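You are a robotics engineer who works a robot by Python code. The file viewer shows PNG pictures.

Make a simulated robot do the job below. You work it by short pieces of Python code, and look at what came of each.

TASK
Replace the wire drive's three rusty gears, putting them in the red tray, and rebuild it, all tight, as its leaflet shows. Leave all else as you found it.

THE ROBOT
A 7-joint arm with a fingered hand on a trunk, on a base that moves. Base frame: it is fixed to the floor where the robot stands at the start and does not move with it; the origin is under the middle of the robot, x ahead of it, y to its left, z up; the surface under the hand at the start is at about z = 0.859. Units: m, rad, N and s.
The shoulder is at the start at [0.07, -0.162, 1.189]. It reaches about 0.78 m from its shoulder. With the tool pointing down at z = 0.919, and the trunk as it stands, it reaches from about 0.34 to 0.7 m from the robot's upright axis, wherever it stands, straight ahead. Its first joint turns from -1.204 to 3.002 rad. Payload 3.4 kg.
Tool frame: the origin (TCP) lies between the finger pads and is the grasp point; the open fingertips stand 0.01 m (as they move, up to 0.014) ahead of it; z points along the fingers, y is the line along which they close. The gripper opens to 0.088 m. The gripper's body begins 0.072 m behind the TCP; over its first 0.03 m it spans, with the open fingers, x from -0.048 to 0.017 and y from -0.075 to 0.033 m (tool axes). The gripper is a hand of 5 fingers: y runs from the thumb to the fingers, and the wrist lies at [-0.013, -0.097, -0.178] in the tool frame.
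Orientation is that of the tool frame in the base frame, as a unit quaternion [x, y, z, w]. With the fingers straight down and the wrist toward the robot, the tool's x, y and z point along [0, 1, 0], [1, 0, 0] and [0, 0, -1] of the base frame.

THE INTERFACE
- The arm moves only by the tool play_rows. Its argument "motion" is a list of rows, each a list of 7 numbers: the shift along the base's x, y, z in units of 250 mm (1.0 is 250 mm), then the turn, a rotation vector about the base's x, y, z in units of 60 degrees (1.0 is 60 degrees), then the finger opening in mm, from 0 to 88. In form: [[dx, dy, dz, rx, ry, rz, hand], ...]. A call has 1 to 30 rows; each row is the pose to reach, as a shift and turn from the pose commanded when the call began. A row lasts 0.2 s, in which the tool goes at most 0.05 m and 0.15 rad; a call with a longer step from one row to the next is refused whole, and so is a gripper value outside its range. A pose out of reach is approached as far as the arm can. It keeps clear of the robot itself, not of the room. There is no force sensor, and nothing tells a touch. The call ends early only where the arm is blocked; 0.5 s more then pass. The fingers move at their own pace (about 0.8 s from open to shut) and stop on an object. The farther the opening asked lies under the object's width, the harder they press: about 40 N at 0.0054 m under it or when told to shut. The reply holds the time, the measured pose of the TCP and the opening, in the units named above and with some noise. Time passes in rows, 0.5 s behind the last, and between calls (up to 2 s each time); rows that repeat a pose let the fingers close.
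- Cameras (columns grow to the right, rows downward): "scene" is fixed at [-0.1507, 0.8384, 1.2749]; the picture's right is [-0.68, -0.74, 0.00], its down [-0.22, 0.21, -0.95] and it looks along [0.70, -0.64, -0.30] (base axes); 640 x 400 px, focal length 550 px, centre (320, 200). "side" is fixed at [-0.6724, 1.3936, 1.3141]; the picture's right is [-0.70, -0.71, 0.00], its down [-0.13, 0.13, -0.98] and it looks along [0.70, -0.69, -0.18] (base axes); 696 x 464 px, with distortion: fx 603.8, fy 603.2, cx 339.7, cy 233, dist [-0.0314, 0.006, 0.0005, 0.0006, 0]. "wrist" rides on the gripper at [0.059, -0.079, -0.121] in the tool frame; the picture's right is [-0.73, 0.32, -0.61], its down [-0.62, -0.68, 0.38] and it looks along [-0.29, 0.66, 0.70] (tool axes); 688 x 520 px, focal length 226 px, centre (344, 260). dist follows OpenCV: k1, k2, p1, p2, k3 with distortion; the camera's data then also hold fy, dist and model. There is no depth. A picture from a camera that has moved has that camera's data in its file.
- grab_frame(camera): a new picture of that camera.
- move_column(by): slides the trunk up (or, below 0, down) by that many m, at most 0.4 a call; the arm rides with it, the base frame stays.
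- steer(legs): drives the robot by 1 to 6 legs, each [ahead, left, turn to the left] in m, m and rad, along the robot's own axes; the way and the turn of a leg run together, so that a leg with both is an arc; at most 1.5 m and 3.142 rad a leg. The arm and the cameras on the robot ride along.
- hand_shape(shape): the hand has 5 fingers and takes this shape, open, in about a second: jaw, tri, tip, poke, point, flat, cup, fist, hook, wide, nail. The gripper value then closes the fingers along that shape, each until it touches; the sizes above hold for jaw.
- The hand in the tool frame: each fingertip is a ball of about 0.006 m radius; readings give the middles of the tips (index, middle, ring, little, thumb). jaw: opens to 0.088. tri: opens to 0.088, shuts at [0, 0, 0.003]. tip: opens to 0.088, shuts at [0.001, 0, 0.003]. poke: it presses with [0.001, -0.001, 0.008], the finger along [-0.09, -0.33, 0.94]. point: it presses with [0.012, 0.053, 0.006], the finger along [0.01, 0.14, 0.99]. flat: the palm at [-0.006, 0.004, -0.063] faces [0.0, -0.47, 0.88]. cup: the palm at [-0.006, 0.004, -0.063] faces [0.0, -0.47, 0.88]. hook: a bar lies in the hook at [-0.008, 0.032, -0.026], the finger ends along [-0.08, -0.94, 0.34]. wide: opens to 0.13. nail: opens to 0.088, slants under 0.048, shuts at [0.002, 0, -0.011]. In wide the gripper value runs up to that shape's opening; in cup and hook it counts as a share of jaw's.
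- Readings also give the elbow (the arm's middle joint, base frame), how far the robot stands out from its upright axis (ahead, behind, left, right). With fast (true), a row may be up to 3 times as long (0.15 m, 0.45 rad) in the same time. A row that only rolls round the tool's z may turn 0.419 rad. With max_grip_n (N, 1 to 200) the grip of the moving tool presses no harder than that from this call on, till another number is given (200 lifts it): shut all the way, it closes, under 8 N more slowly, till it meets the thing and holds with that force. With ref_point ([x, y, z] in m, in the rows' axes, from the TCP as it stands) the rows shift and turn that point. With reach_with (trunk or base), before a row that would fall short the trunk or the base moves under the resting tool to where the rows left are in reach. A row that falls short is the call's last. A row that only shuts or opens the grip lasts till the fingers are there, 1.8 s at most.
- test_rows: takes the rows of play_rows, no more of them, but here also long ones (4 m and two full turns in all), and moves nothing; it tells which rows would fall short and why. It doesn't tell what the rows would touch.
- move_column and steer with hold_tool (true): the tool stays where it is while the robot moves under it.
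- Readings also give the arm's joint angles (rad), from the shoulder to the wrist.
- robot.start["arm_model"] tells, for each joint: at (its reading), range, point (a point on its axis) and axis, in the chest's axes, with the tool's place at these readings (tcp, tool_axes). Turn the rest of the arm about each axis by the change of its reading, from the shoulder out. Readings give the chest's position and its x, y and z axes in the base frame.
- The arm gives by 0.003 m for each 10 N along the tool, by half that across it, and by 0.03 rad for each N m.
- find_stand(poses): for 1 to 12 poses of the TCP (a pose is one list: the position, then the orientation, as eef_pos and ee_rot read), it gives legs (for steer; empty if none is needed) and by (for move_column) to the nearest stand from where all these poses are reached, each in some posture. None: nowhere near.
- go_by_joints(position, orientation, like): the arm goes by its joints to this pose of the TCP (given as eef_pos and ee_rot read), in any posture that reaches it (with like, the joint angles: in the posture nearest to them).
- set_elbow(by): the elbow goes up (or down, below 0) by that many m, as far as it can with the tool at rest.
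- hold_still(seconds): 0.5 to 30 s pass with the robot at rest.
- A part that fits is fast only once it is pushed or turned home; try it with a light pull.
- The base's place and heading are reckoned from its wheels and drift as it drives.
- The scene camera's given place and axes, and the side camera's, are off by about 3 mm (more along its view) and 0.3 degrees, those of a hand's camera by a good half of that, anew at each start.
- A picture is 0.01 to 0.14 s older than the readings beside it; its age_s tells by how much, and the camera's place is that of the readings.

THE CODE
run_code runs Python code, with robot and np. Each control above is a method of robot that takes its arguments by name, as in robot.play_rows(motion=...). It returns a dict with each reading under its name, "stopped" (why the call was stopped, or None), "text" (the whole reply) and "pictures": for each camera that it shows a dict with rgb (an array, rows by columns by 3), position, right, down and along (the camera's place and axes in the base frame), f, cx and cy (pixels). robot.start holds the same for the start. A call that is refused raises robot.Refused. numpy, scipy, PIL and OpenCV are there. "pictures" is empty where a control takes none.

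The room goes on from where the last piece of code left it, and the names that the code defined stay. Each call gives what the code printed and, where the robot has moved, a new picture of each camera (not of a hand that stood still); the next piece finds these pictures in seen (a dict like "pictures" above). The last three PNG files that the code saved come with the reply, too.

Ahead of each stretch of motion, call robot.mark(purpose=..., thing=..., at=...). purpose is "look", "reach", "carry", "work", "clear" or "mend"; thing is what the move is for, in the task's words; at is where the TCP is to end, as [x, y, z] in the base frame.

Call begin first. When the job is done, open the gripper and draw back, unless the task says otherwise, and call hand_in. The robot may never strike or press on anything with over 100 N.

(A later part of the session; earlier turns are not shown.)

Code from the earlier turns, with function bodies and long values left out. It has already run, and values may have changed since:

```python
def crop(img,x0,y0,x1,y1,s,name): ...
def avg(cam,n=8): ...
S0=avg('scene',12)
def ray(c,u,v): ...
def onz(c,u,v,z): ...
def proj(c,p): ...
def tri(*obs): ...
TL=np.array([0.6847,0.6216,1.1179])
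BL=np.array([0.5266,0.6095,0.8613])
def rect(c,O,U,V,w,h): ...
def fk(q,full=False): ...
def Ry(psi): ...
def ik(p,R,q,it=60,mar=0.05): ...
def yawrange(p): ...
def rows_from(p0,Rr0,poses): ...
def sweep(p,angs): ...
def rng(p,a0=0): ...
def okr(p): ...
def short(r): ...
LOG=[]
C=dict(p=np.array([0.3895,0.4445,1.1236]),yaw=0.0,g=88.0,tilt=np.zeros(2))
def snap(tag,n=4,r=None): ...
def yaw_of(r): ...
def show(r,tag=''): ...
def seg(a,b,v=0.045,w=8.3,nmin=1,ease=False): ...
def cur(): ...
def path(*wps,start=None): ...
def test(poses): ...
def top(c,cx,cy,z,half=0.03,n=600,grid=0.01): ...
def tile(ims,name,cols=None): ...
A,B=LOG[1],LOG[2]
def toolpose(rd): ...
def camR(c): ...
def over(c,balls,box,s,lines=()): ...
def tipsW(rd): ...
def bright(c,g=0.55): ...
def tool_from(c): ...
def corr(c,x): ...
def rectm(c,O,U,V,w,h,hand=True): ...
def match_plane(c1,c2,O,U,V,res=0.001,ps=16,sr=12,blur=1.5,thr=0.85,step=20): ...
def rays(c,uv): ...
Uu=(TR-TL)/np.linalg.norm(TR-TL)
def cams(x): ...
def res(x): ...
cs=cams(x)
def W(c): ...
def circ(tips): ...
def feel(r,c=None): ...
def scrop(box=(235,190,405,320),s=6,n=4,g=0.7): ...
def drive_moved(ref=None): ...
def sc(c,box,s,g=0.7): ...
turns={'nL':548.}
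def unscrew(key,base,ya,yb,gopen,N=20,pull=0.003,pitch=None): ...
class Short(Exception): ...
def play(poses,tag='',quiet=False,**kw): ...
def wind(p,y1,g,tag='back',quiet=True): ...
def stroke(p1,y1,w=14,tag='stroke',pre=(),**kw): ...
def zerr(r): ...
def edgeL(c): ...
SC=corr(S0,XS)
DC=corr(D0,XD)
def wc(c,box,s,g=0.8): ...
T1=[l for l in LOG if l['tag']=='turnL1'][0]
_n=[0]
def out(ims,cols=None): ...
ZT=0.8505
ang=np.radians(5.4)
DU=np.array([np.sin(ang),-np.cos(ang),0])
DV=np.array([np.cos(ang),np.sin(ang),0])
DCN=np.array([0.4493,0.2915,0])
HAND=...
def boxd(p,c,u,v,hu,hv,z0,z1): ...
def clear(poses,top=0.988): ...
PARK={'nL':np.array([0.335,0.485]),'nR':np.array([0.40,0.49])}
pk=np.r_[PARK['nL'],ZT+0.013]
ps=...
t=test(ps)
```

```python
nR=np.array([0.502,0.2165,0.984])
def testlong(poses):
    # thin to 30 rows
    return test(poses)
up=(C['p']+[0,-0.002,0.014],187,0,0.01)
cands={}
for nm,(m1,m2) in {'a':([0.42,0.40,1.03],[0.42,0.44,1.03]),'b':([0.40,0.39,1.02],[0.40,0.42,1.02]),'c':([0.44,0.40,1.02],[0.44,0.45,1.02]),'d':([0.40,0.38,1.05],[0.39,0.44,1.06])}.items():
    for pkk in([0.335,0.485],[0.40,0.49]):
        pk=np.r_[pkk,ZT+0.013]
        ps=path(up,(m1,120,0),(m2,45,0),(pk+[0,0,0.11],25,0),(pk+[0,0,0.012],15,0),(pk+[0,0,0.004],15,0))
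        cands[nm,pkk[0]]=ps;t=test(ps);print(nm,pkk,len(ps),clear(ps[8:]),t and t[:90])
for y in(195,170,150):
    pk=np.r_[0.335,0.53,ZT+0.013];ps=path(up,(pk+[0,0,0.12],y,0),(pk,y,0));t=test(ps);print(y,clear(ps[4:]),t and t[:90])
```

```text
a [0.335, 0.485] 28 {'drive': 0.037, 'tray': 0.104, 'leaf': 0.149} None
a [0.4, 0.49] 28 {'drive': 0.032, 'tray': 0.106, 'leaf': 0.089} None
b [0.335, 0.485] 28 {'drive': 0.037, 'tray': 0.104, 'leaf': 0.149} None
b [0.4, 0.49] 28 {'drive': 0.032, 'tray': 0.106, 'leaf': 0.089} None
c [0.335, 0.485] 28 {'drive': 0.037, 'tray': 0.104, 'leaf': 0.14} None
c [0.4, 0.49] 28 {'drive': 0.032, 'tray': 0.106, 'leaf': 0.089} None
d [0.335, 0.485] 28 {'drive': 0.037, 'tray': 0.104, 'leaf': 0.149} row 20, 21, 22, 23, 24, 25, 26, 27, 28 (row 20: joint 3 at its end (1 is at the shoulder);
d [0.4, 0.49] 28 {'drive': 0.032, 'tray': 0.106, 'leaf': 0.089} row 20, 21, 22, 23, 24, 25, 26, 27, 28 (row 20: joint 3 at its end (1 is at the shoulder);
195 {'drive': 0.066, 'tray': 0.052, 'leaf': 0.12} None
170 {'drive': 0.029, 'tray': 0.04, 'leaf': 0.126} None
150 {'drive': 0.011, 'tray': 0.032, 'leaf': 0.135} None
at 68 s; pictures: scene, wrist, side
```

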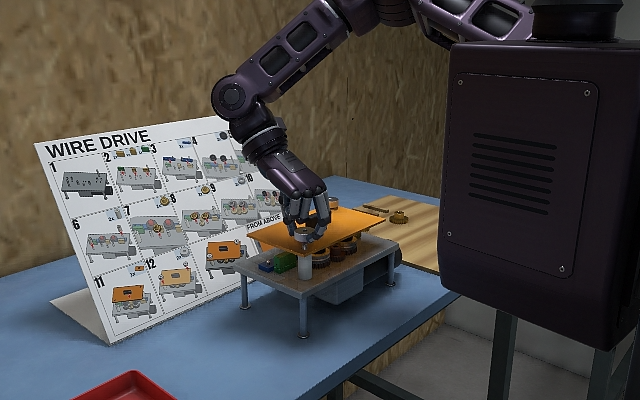

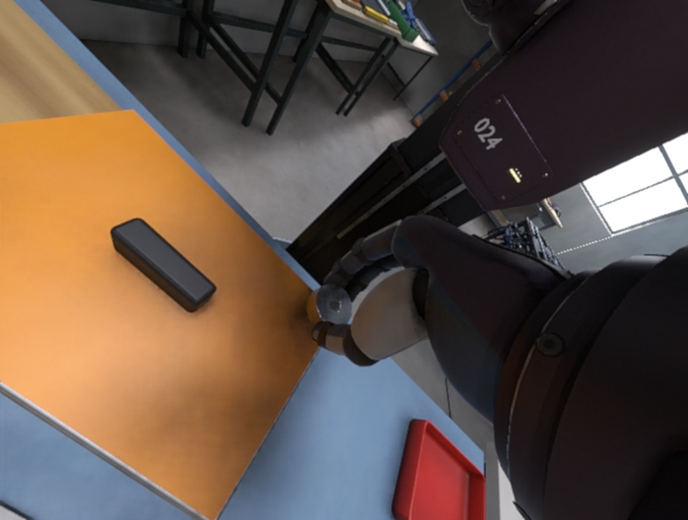

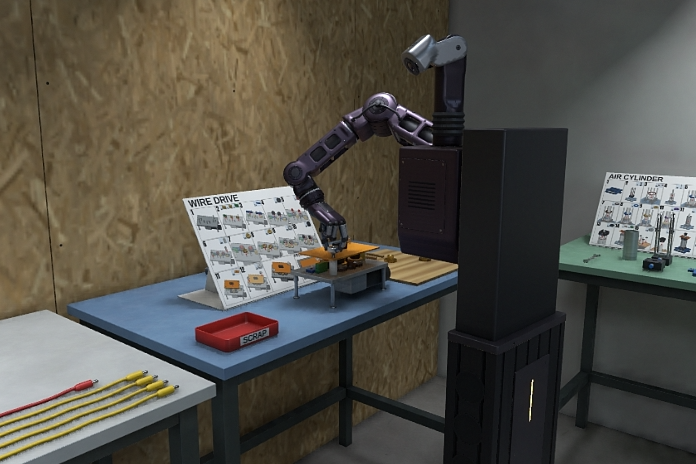

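```python
pk=np.r_[PARK['nL'],ZT+0.013]
r=play(cands['a',0.335],'carry');feel(r);w=snap('parkL',4,r)
print(proj(SC,pk))
out([over(W(w),[],(260,240,400,380),5),scrop((220,310,310,400),7.7)])
```

```text
carry t=74.3 pos=[0.3322 0.4862 0.8675] err(mm)=[-2.8  1.2  0. ] yaw=15.1/15.0 tilt=[ 0.48 -0.51] w=19.7 stop=None
    tips [[7.2, 17.5, 2.8], [-6.9, 13.6, 3.1], [0.4, -17.3, 1.4]] q [1.618, -0.093, -2.19, 2.168, 0.665, -1.407, 2.276] trunk 0.265
   felt centre tool(mm) [ 4.46 -0.03] dia 23.5 world [0.331  0.4905 0.8651]
[266.6875 365.5811]
at 74 s; pictures: scene, wrist, side, o2.png
```

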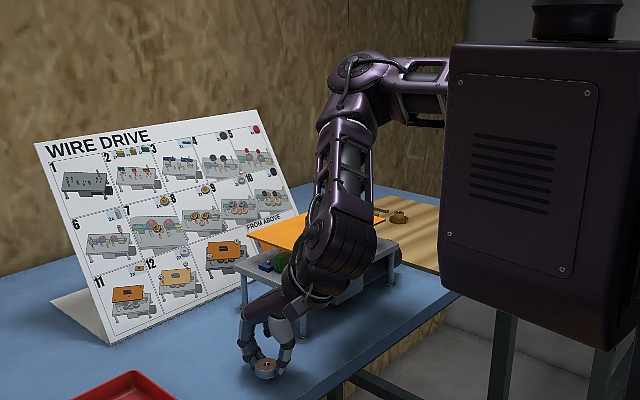

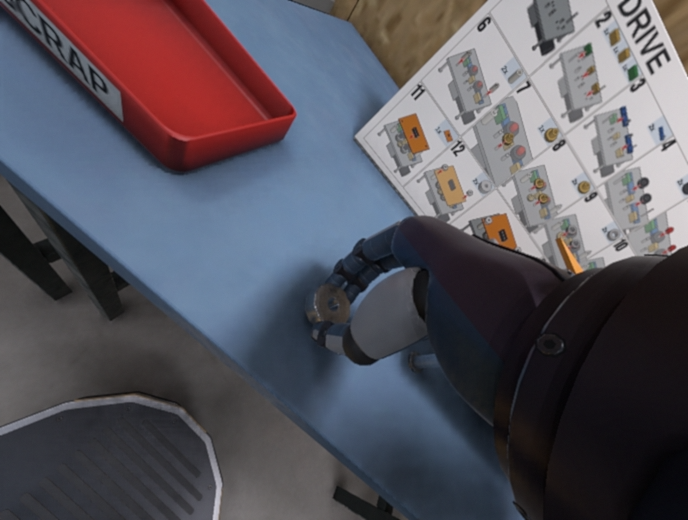

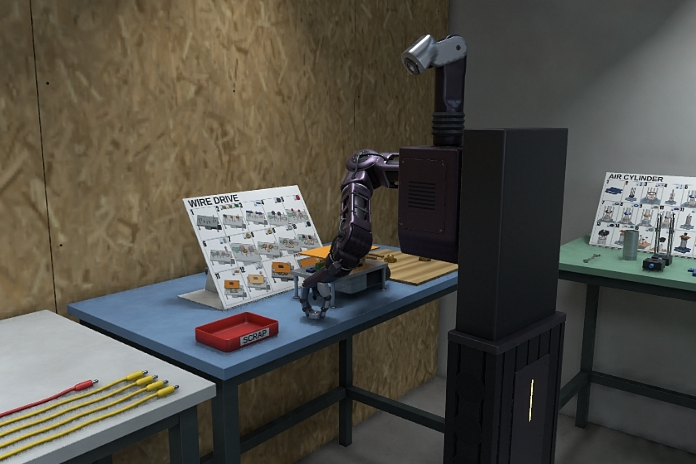

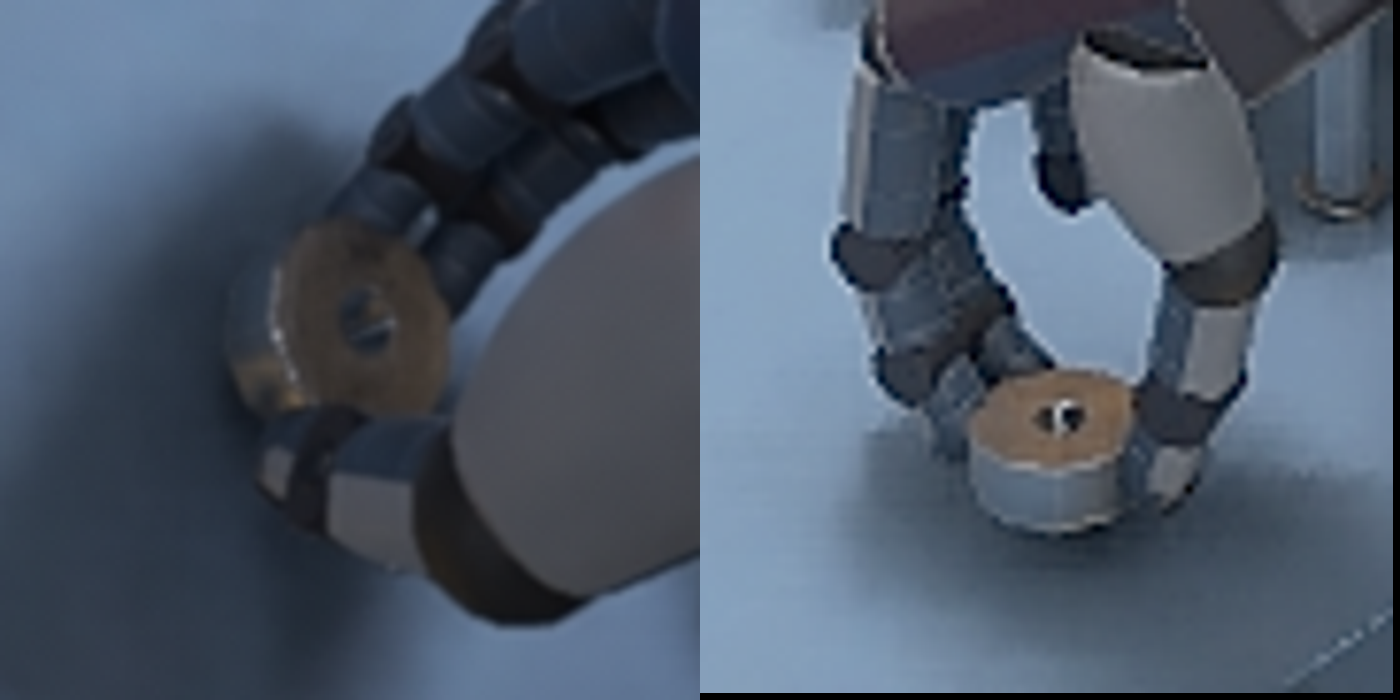

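```python
r=play(path((pk,15,0,0.002)),'set')
robot.mark(purpose="clear",thing="left thumb nut",at=list(pk+[0,0,0.06]))
r=play([(pk,15,44)]+path((pk+[0,0,0.06],8,44,0.03),start=(pk,15,44)),'up');w=snap('parkedL',4,r)
robot.mark(purpose="reach",thing="right thumb nut",at=list(nR))
ps=path(([0.37,0.46,1.02],-10,44),([0.46,0.30,1.05],-55,44),(nR+[0,0,0.035],-80,44))
t=test(ps+path((nR,-80,42),(nR,130,42,1,15),start=ps[-1]));print(clear(ps),t)
r=play(ps,'above R');w2=snap('aboveR',6,r)
out([top(W(w),0.333,0.487,0.867),top(W(w2),0.502,0.2165,0.987)])
```

```text
set t=74.9 pos=[0.334  0.4855 0.8645] err(mm)=[-1.   0.5  1. ] yaw=15.3/15.0 tilt=[ 0.48 -0.51] w=19.7 stop=None
    tips [[6.4, 17.0, 3.0], [-8.3, 14.0, 3.2], [1.2, -17.1, 1.3]] q [1.611, -0.093, -2.194, 2.157, 0.658, -1.401, 2.272] trunk 0.265
up t=76.8 pos=[0.3334 0.4855 0.9235] err(mm)=[-1.6  0.5  0. ] yaw=8.0/8.0 tilt=[ 0.41 -0.05] w=44.0 stop=None
    tips [[6.3, 27.2, 3.8], [-6.8, 28.4, 2.6], [-0.2, -28.6, 2.8]] q [1.822, -0.134, -2.094, 2.218, 0.918, -1.408, 2.384] trunk 0.265
{'drive': 0.049, 'tray': 0.158, 'leaf': 0.122} None
above R t=80.6 pos=[0.5008 0.2194 1.0187] err(mm)=[-1.2  2.9 -0.3] yaw=-79.9/-80.0 tilt=[-0.07 -0.47] w=44.0 stop=None
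    tips [[6.3, 27.2, 3.8], [-6.8, 28.4, 2.6], [-0.2, -28.6, 2.8]] q [2.241, 0.223, -2.557, 1.749, 1.813, -1.311, 2.524] trunk 0.265
at 81 s; pictures: scene, wrist, side, o3.png
```

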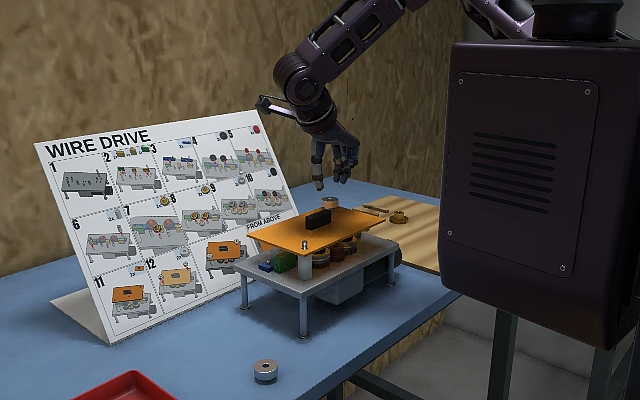

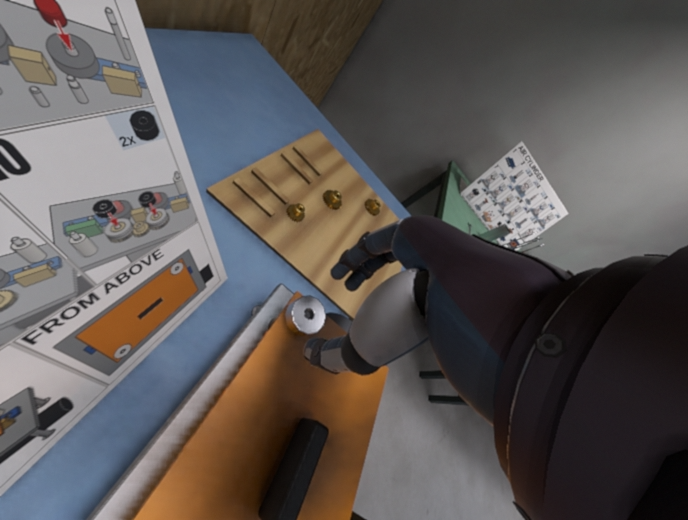

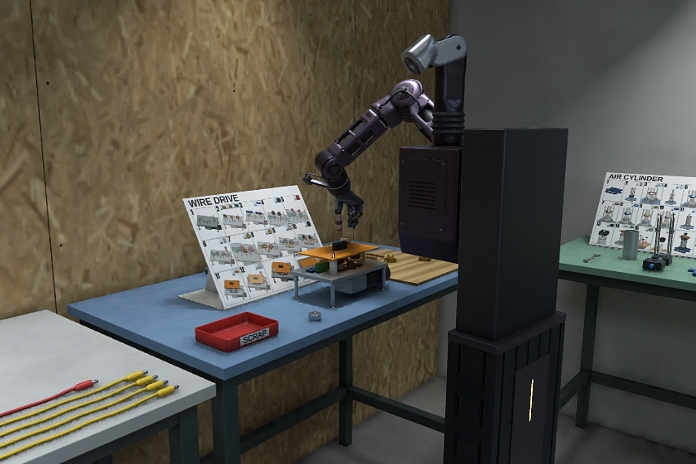

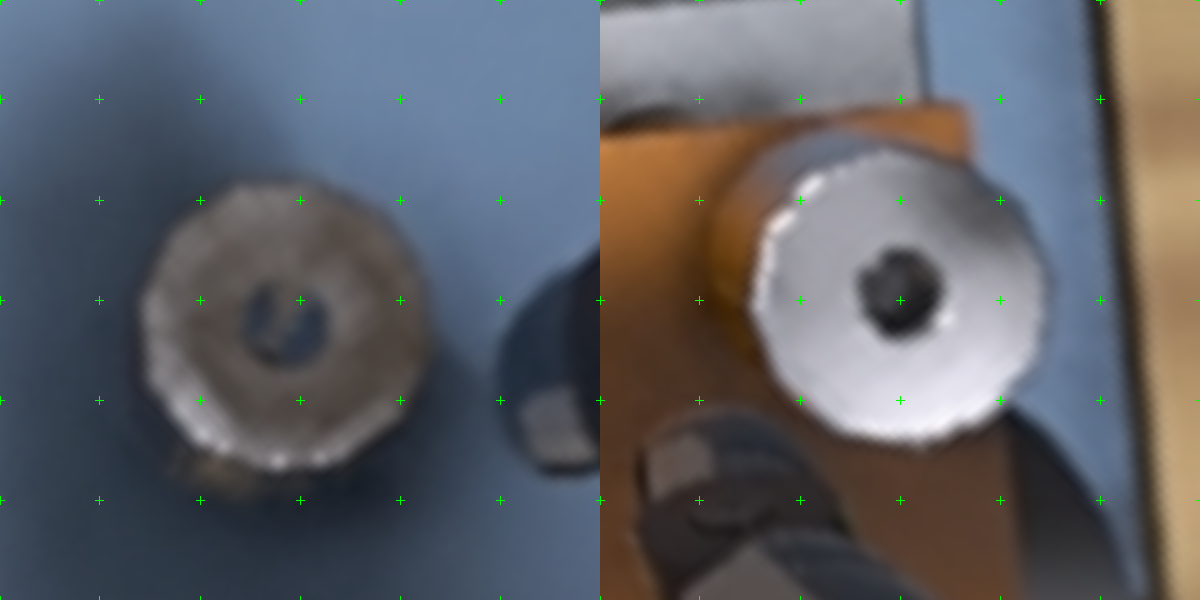

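```python
PARK['nL']=np.array([0.3306,0.4884]);nR=np.array([0.5024,0.2163,0.984])
print(test([(nR,y,42) for y in range(-80,-136,-4)]))
print(test([(nR,y,42) for y in list(range(-80,121,14))+list(range(120,170,4))]), list(range(-80,121,14))+list(range(120,170,4)))
```

```text
row 8, 9, 10, 11, 12, 13, 14 (row 8: joint 3, 6 at its end (1 is at the shoulder); short by 0.002 m and 0.07 rad; the last pose is in reach with the trunk moved by 0.2 m; with reach_with the robot looks for a place from which the rows are in reach)
row 21, 22, 23, 24, 25, 26, 27, 28 (row 21: joint 3, 5, 6 at its end (1 is at the shoulder); short by 0.002 m and 0.07 rad; no clear posture reaches the last pose from here; it does with the base 0.1 m ahead and 0.0 to the left; it does with the tool turned by [-0.052, -0.262, 0.0] rad about the base axes; with reach_with the robot looks for a place from which the rows are in reach) [-80, -66, -52, -38, -24, -10, 4, 18, 32, 46, 60, 74, 88, 102, 116, 120, 124, 128, 132, 136, 140, 144, 148, 152, 156, 160, 164, 168]
at 81 s; pictures: scene, wrist, side
```

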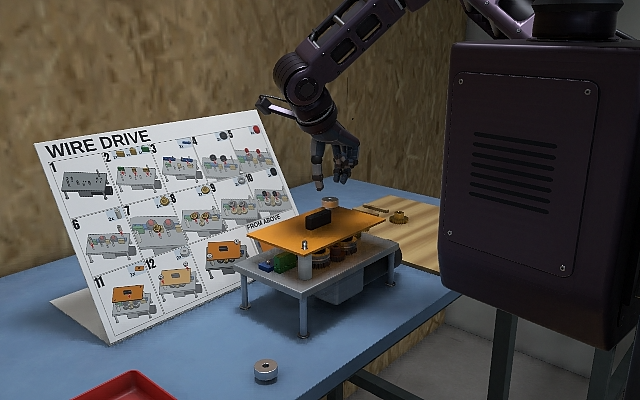

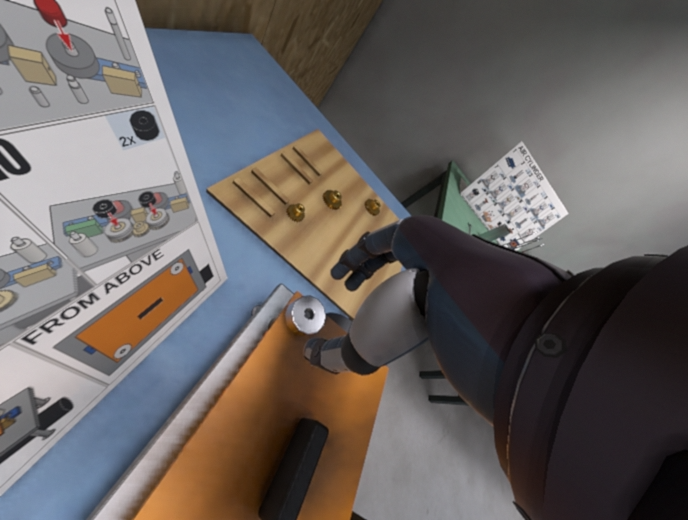

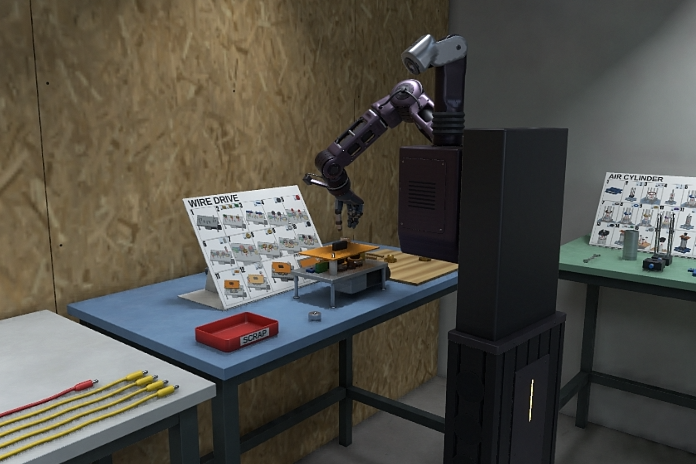

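```python
r=play(path((nR+[0,0,0.012],-90,44),(nR,-92,42,0.008)),'down')
robot.mark(purpose="work",thing="unscrew right thumb nut",at=list(nR))
turns['nR']=216.
r=stroke(nR+[0,0,0.00075],124,pre=[(nR,-92,0)],max_grip_n=25);feel(r);snap('turnR',4,r);drive_moved()
ims=[sc(S0,(310,180,350,220),14),scrop((310,180,350,220),14)]
for k in range(2):
    r=unscrew('nR',nR,-92,124,42,pull=0.0005)
drive_moved();ims.append(scrop((310,180,350,220),14));out(ims)
```

```text
down t=82.4 pos=[0.4993 0.2164 0.9819] err(mm)=[-3.1  0.1 -2.1] yaw=-91.8/-92.0 tilt=[-0.35 -0.11] w=42.1 stop=None
    tips [[6.9, 27.2, 4.5], [-6.5, 27.4, 3.7], [0.0, -26.2, 1.6]] q [2.128, 0.185, -2.571, 1.646, 1.885, -1.342, 2.67] trunk 0.265
stroke t=86.9 pos=[0.5049 0.2183 0.9839] err(mm)=[ 2.5  2.  -0.9] yaw=123.8/124.0 tilt=[-0.42  0.59] w=18.2 stop=None
    tips [[6.7, 15.0, 2.9], [-6.9, 13.6, 2.1], [-0.6, -18.4, 2.7]] q [1.782, 0.646, -2.068, 1.223, 2.503, -1.4, -1.817] trunk 0.265
   felt centre tool(mm) [ 1.51 -1.36] dia 22.3 world [0.5044 0.2163 0.9814]
   drive shift px [(-0.01, 0.04, 1.0), (0.16, -0.08, 0.89), (0.14, 0.03, 0.67), (0.03, 0.04, 0.9)]
nR 432.0 t=96.0 pos=[0.5041 0.2193 0.9857] err(mm)=[ 1.7  3.  -0.3] yaw=124.2/124.0 tilt=[-0.24  0.4 ] w=17.0 stop=None
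    tips [[7.3, 14.0, 3.6], [-7.3, 11.9, 3.3], [3.1, -18.0, 2.5]] q [1.773, 0.644, -2.061, 1.215, 2.501, -1.405, -1.824] trunk 0.265
   felt centre tool(mm) [ 2.09 -1.59] dia 20.9 world [0.5033 0.2168 0.9826]
nR 648.0 t=105.6 pos=[0.5018 0.2153 0.9845] err(mm)=[-0.6 -1.  -2.2] yaw=123.8/124.0 tilt=[-0.4   0.12] w=21.0 stop=None
    tips [[7.1, 16.0, 3.3], [-7.9, 16.1, 2.5], [0.8, -16.7, 2.5]] q [1.785, 0.644, -2.082, 1.213, 2.519, -1.401, -1.834] trunk 0.265
   felt centre tool(mm) [-0.5   0.51] dia 22.5 world [0.502  0.216  0.9817]
   drive shift px [(-0.01, 0.04, 1.0), (0.16, -0.08, 0.89), (0.13, 0.03, 0.67), (0.03, 0.04, 0.89)]
at 106 s; pictures: scene, wrist, side, o4.png
```

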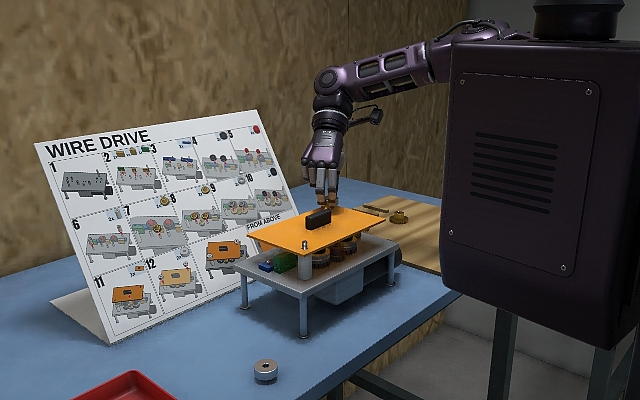

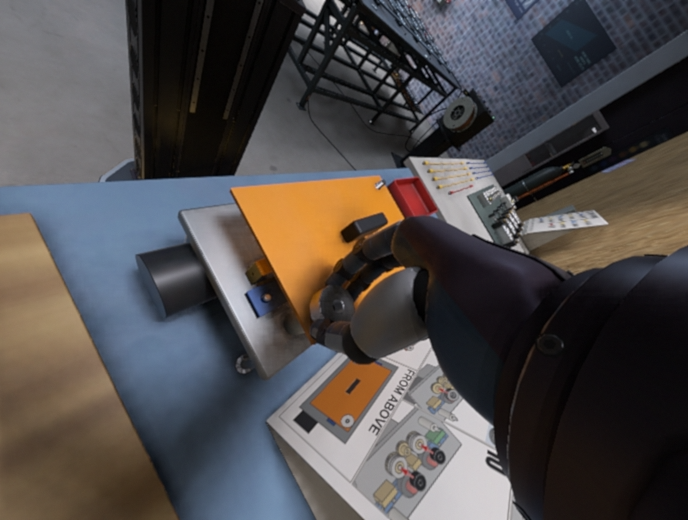

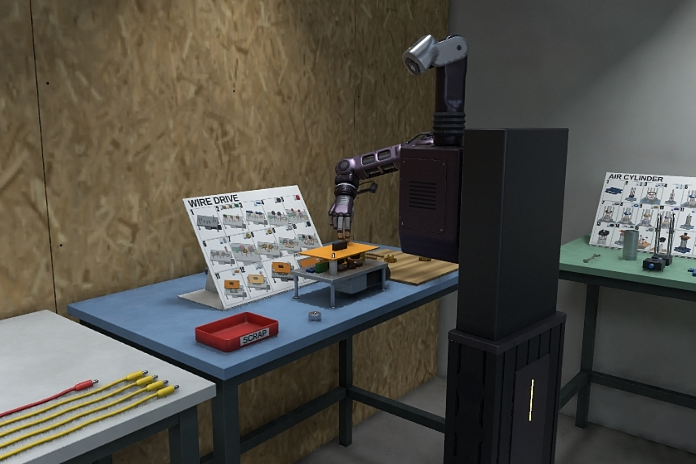

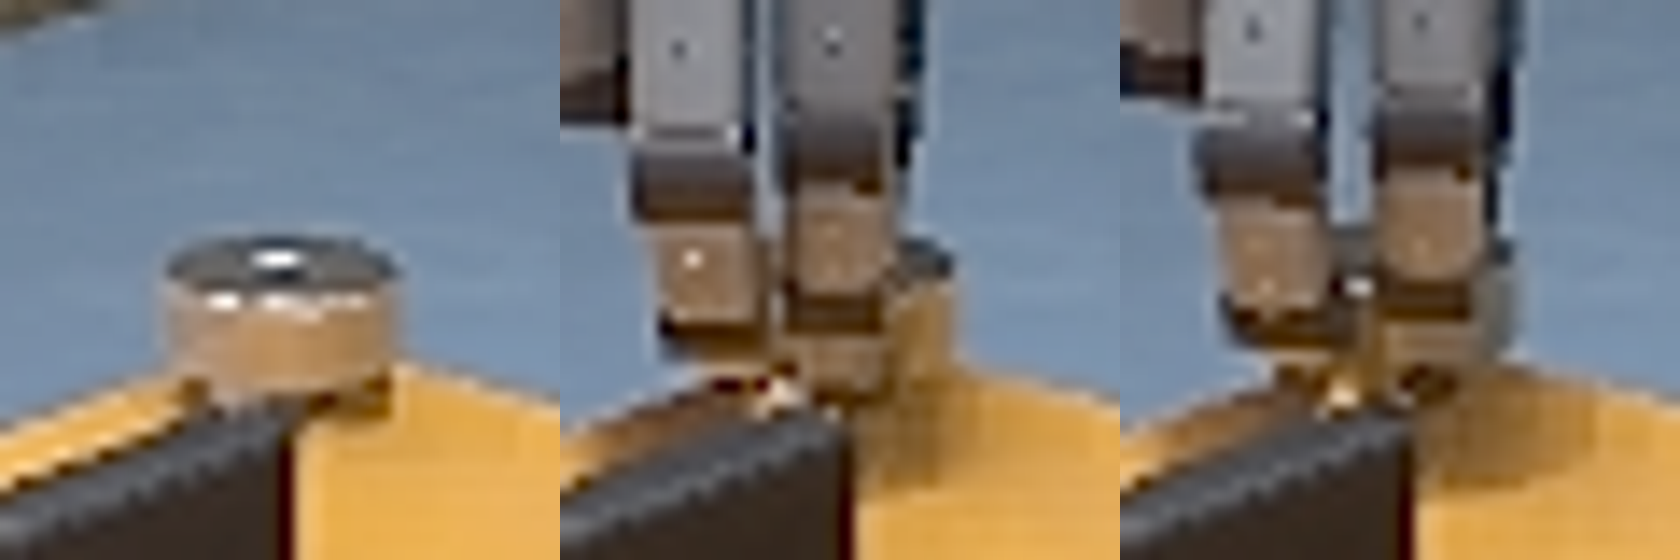

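```python
for k in range(4):
    r=unscrew('nR',nR,-92,124,42,pull=0.0005 if k<3 else 0.003)
w=snap('turnR7',4,r);drive_moved()
out([sc(S0,(310,180,350,220),14),scrop((310,180,350,220),14),over(W(w),[],(270,250,390,370),4.66)])
```

```text
nR 864.0 t=114.2 pos=[0.504  0.218  0.9859] err(mm)=[ 1.6  1.7 -1.6] yaw=124.0/124.0 tilt=[-0.03  0.11] w=16.9 stop=None
    tips [[7.3, 14.8, 3.8], [-7.6, 13.0, 2.9], [0.7, -17.8, 1.6]] q [1.789, 0.641, -2.087, 1.213, 2.527, -1.405, -1.836] trunk 0.265
   felt centre tool(mm) [ 1.65 -1.02] dia 21.6 world [0.5032 0.2162 0.9831]
nR 1080.0 t=123.7 pos=[0.5027 0.2167 0.9864] err(mm)=[ 0.3  0.4 -1.8] yaw=124.0/124.0 tilt=[-0.57  0.3 ] w=20.6 stop=None
    tips [[6.9, 17.3, 2.0], [-7.9, 14.8, 3.3], [-0.7, -16.9, 1.7]] q [1.791, 0.648, -2.079, 1.222, 2.512, -1.401, -1.827] trunk 0.265
   felt centre tool(mm) [2.14 0.41] dia 23.1 world [0.5007 0.2158 0.9841]
nR 1296.0 t=132.9 pos=[0.5046 0.2176 0.9872] err(mm)=[ 2.2  1.3 -1.8] yaw=124.1/124.0 tilt=[-0.57  0.3 ] w=19.9 stop=None
    tips [[6.0, 18.4, 2.8], [-7.8, 14.8, 2.6], [0.5, -15.5, 2.2]] q [1.796, 0.642, -2.086, 1.215, 2.52, -1.405, -1.833] trunk 0.265
   felt centre tool(mm) [3.04 1.48] dia 22.3 world [0.5013 0.2171 0.9846]
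nR 1512.0 t=141.9 pos=[0.503  0.2164 0.9905] err(mm)=[ 0.6  0.1 -1.7] yaw=123.8/124.0 tilt=[-0.3  -0.21] w=20.1 stop=None
    tips [[8.5, 15.4, 1.2], [-5.8, 17.1, 3.6], [1.1, -17.4, 1.2]] q [1.808, 0.641, -2.105, 1.215, 2.545, -1.407, -1.84] trunk 0.265
   felt centre tool(mm) [-0.56  0.21] dia 23.4 world [0.5034 0.2169 0.9885]
   drive shift px [(-0.01, 0.04, 1.0), (0.13, -0.09, 0.89), (0.04, 0.05, 0.65), (0.03, 0.03, 0.9)]
at 142 s; pictures: scene, wrist, side, o5.png
```

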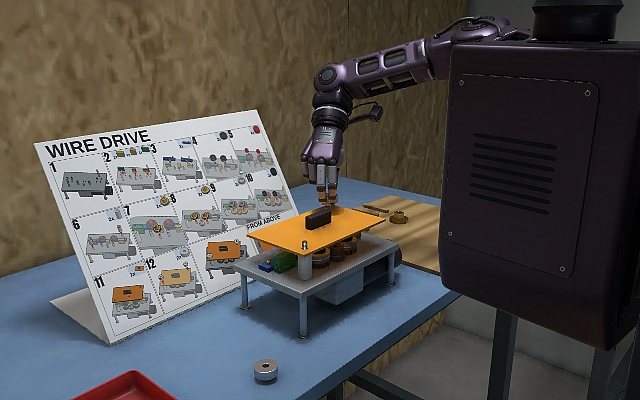

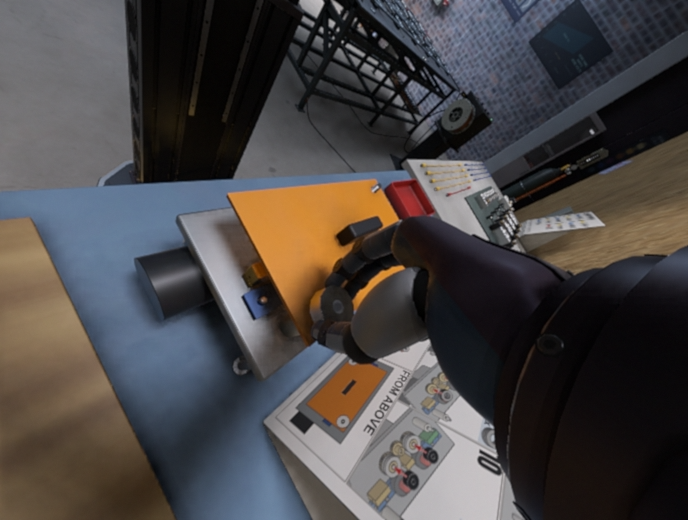

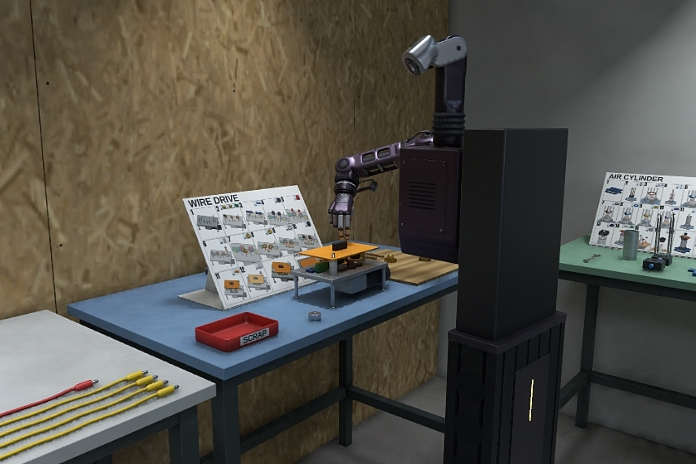

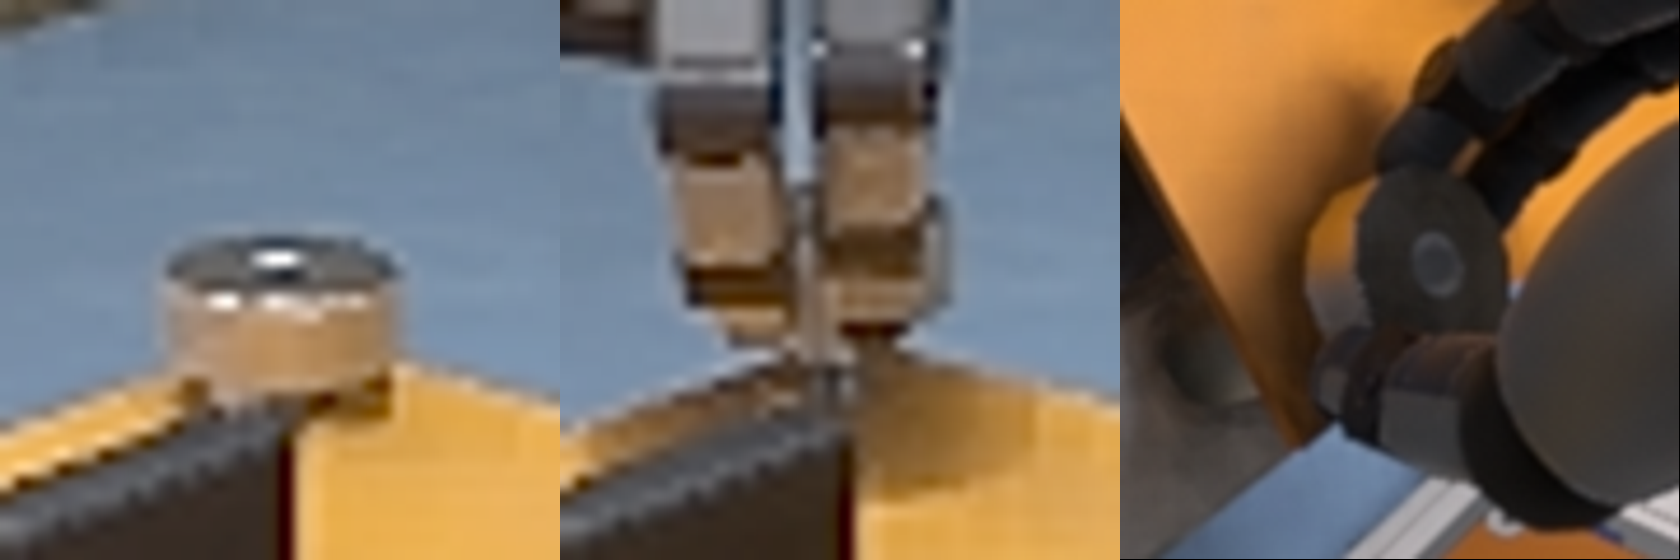

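```python
robot.mark(purpose="carry",thing="right thumb nut",at=[0.40,0.49,0.864])
r=play(path((C['p']+[0,0,0.006],124,0,0.003)),'lift');feel(r);w=snap('liftR',4,r);drive_moved()
out([sc(S0,(310,175,350,215),14),scrop((310,175,350,215),14),over(W(w),[],(270,250,390,370),4.66)])
pk=np.r_[PARK['nR'],ZT+0.013]
ps=path((C['p']+[0,0,0.014],116,0,0.014),([0.48,0.30,1.035],75,0),([0.43,0.44,1.03],35,0),(pk+[0,0,0.10],22,0),(pk+[0,0,0.012],15,0),(pk+[0,0,0.004],15,0))
print(len(ps),clear(ps[3:]),test(ps))
```

```text
lift t=143.6 pos=[0.5011 0.2175 0.9984] err(mm)=[-1.3  1.2  0.1] yaw=123.8/124.0 tilt=[0.15 0.29] w=20.3 stop=None
    tips [[8.1, 16.0, 2.2], [-5.8, 17.1, 3.6], [1.7, -15.7, 1.0]] q [1.834, 0.632, -2.138, 1.22, 2.569, -1.407, -1.841] trunk 0.265
   felt centre tool(mm) [-0.07  1.15] dia 21.9 world [0.5005 0.2185 0.9961]
   drive shift px [(-0.01, 0.04, 1.0), (0.14, -0.09, 0.89), (0.05, 0.05, 0.65), (0.03, 0.04, 0.9)]
16 {'drive': 0.032, 'tray': 0.106, 'leaf': 0.089} None
at 144 s; pictures: scene, wrist, side, o6.png
```

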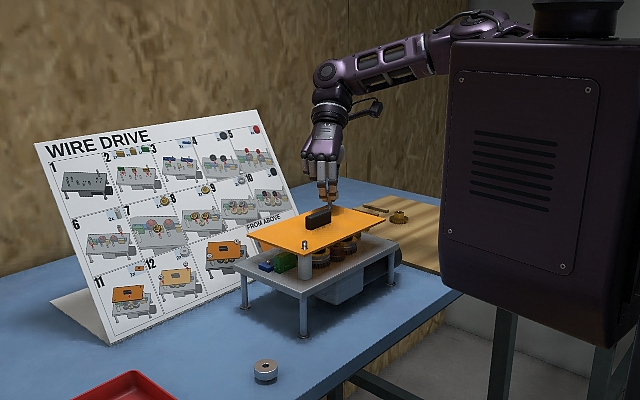

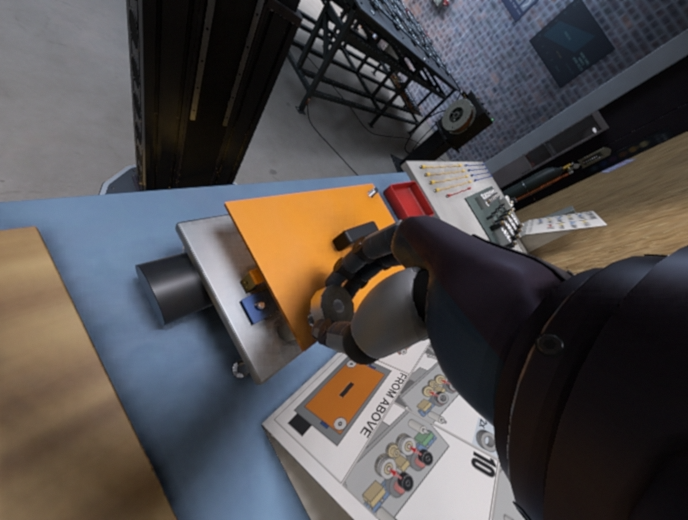

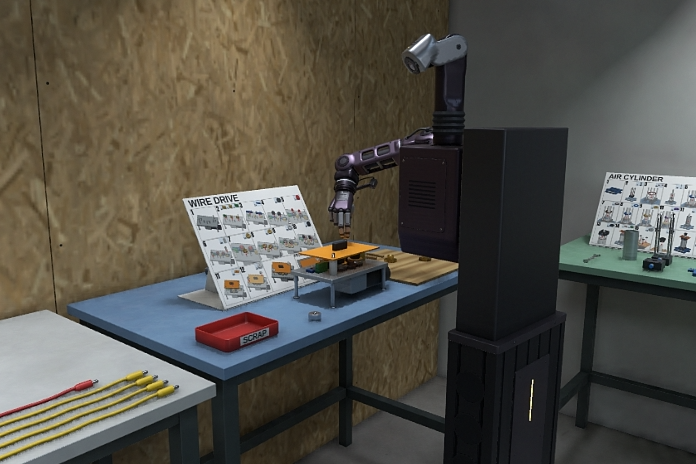

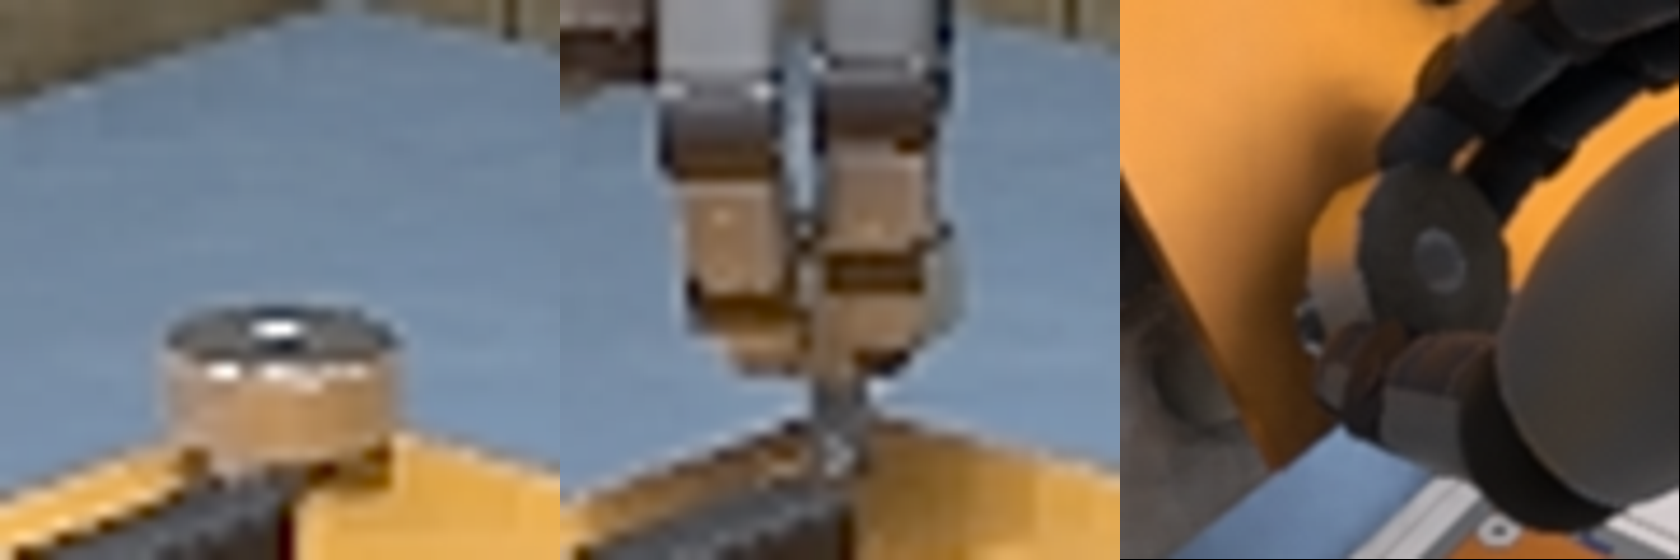

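```python
r=play(ps+path((pk,15,0,0.002),start=ps[-1]),'set')
robot.mark(purpose="clear",thing="right thumb nut",at=list(pk+[0,0,0.06]))
r=play([(pk,15,44)]+path((pk+[0,0,0.06],13,44,0.03),start=(pk,15,44)),'up');w=snap('parkedR',4,r)
robot.mark(purpose="reach",thing="cover handle",at=[0.449,0.2915,0.984])
ps=path(([0.405,0.47,1.0],11,40),([0.43,0.38,1.04],8,36),([0.449,0.2915,1.035],5.4,32))
print(clear(ps),test(ps))
r=play(ps,'above handle');w2=snap('aboveH',6,r)
out([top(W(w),0.398,0.492,0.867),top(W(w2),0.449,0.2915,0.988,0.05),top(W(LOG[[l['tag'] for l in LOG].index('aboveR')]),0.449,0.2915,0.988,0.05)])
```

```text
set t=147.6 pos=[0.3974 0.4926 0.8635] err(mm)=[-2.6  2.6  0. ] yaw=14.9/15.0 tilt=[ 0.36 -0.28] w=19.4 stop=None
    tips [[8.1, 16.0, 2.2], [-8.6, 17.2, 2.4], [-1.5, -16.0, 1.8]] q [1.607, -0.007, -2.154, 1.967, 0.689, -1.243, 2.061] trunk 0.265
up t=150.3 pos=[0.4005 0.4932 0.9216] err(mm)=[ 0.5  3.2 -1.9] yaw=12.9/13.0 tilt=[ 0.61 -0.34] w=44.4 stop=None
    tips [[7.5, 27.6, 2.9], [-7.6, 29.5, 3.5], [-0.7, -28.5, 1.9]] q [1.721, 0.031, -2.032, 2.04, 0.845, -1.297, 2.012] trunk 0.265
{'drive': 0.055, 'tray': 0.161, 'leaf': 0.138} None
above handle t=152.3 pos=[0.4475 0.2908 1.0326] err(mm)=[-1.5 -0.7 -2.4] yaw=5.3/5.4 tilt=[ 0.59 -0.54] w=30.9 stop=None
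    tips [[6.3, 21.5, 2.4], [-7.1, 22.5, 2.7], [-0.4, -22.1, 2.9]] q [2.173, 0.695, -2.196, 2.299, 1.075, -1.065, 1.66] trunk 0.265
at 152 s; pictures: scene, wrist, side, o7.png
```

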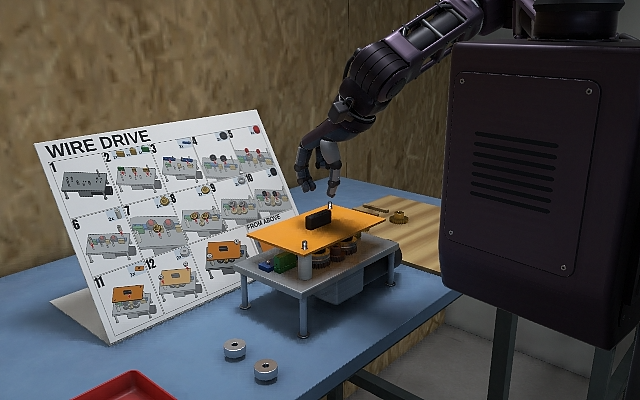

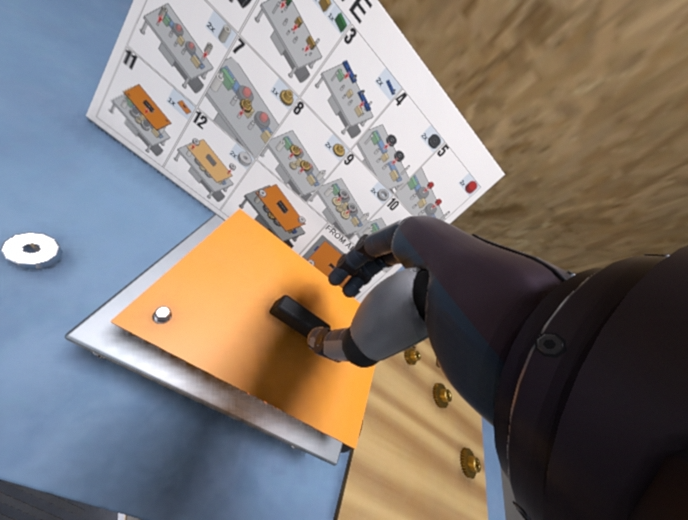

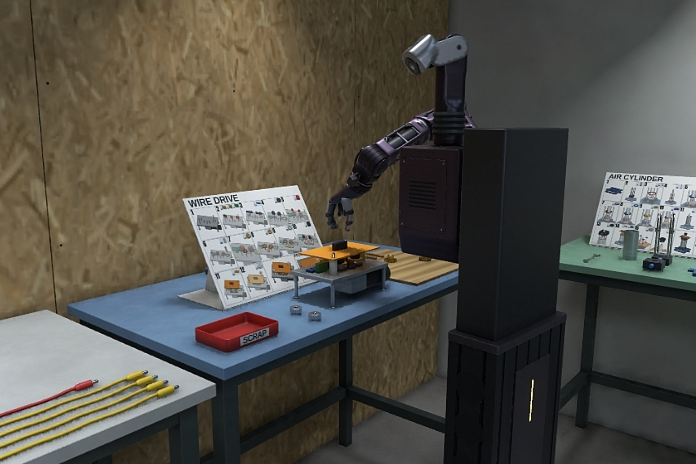

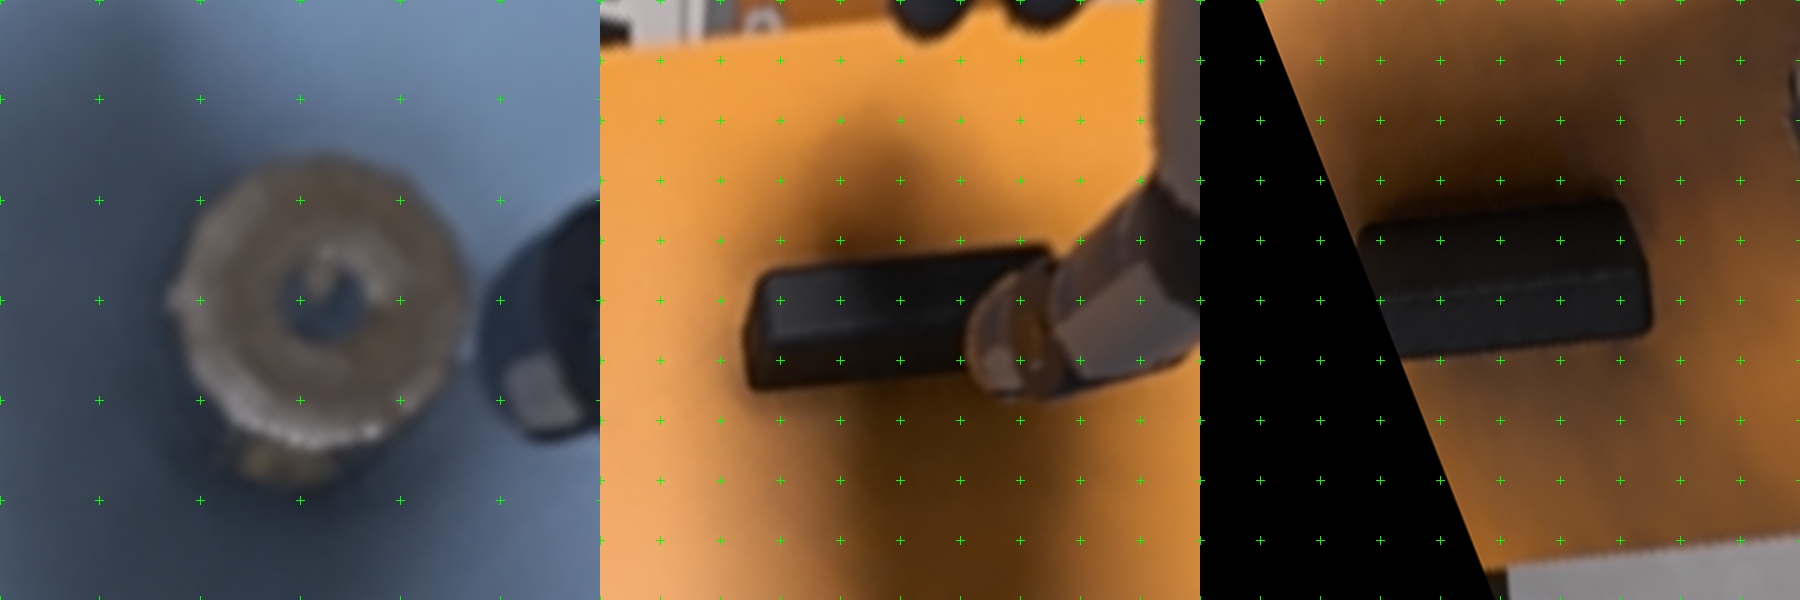

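```python
PARK['nR']=np.array([0.398,0.4897])
def aim(c,X,r=None):
    """command that puts the TCP at X, X being measured in picture c"""
    tp=tool_from(c)[0].copy()
    if r is not None: tp[2]=0.5*(tp[2]+r['eef_pos'][2])
    return C['p']+(np.array(X)-tp)
print(tool_from(w2)[0])
hp=aim(w2,[0.450,0.2905,0.984],r);print(hp)
r=play(path((hp+[0,0,0.012],5.4,32),(hp,5.4,30,0.008))+[(hp,5.4,0)],'grip handle',max_grip_n=30);w=snap('gripH',6,r);print(tool_from(w)[0])
WH=w;HP=hp.copy()
out([over(W(w),[],(260,230,400,370),5),scrop((265,170,370,275),6.66)])
```

```text
[0.4469 0.2906 1.0332]
[0.4521 0.2914 0.9861]
grip handle t=154.8 pos=[0.4502 0.2932 0.9824] err(mm)=[-1.9  1.8 -3.7] yaw=5.3/5.4 tilt=[ 0.51 -0.46] w=11.0 stop=None
    tips [[7.0, 9.9, 3.1], [-7.2, 10.4, 2.9], [-0.1, -11.2, 1.6]] q [2.018, 0.674, -2.222, 2.283, 0.885, -1.075, 1.752] trunk 0.265
[0.4497 0.2913 0.9834]
at 155 s; pictures: scene, wrist, side, o8.png
```

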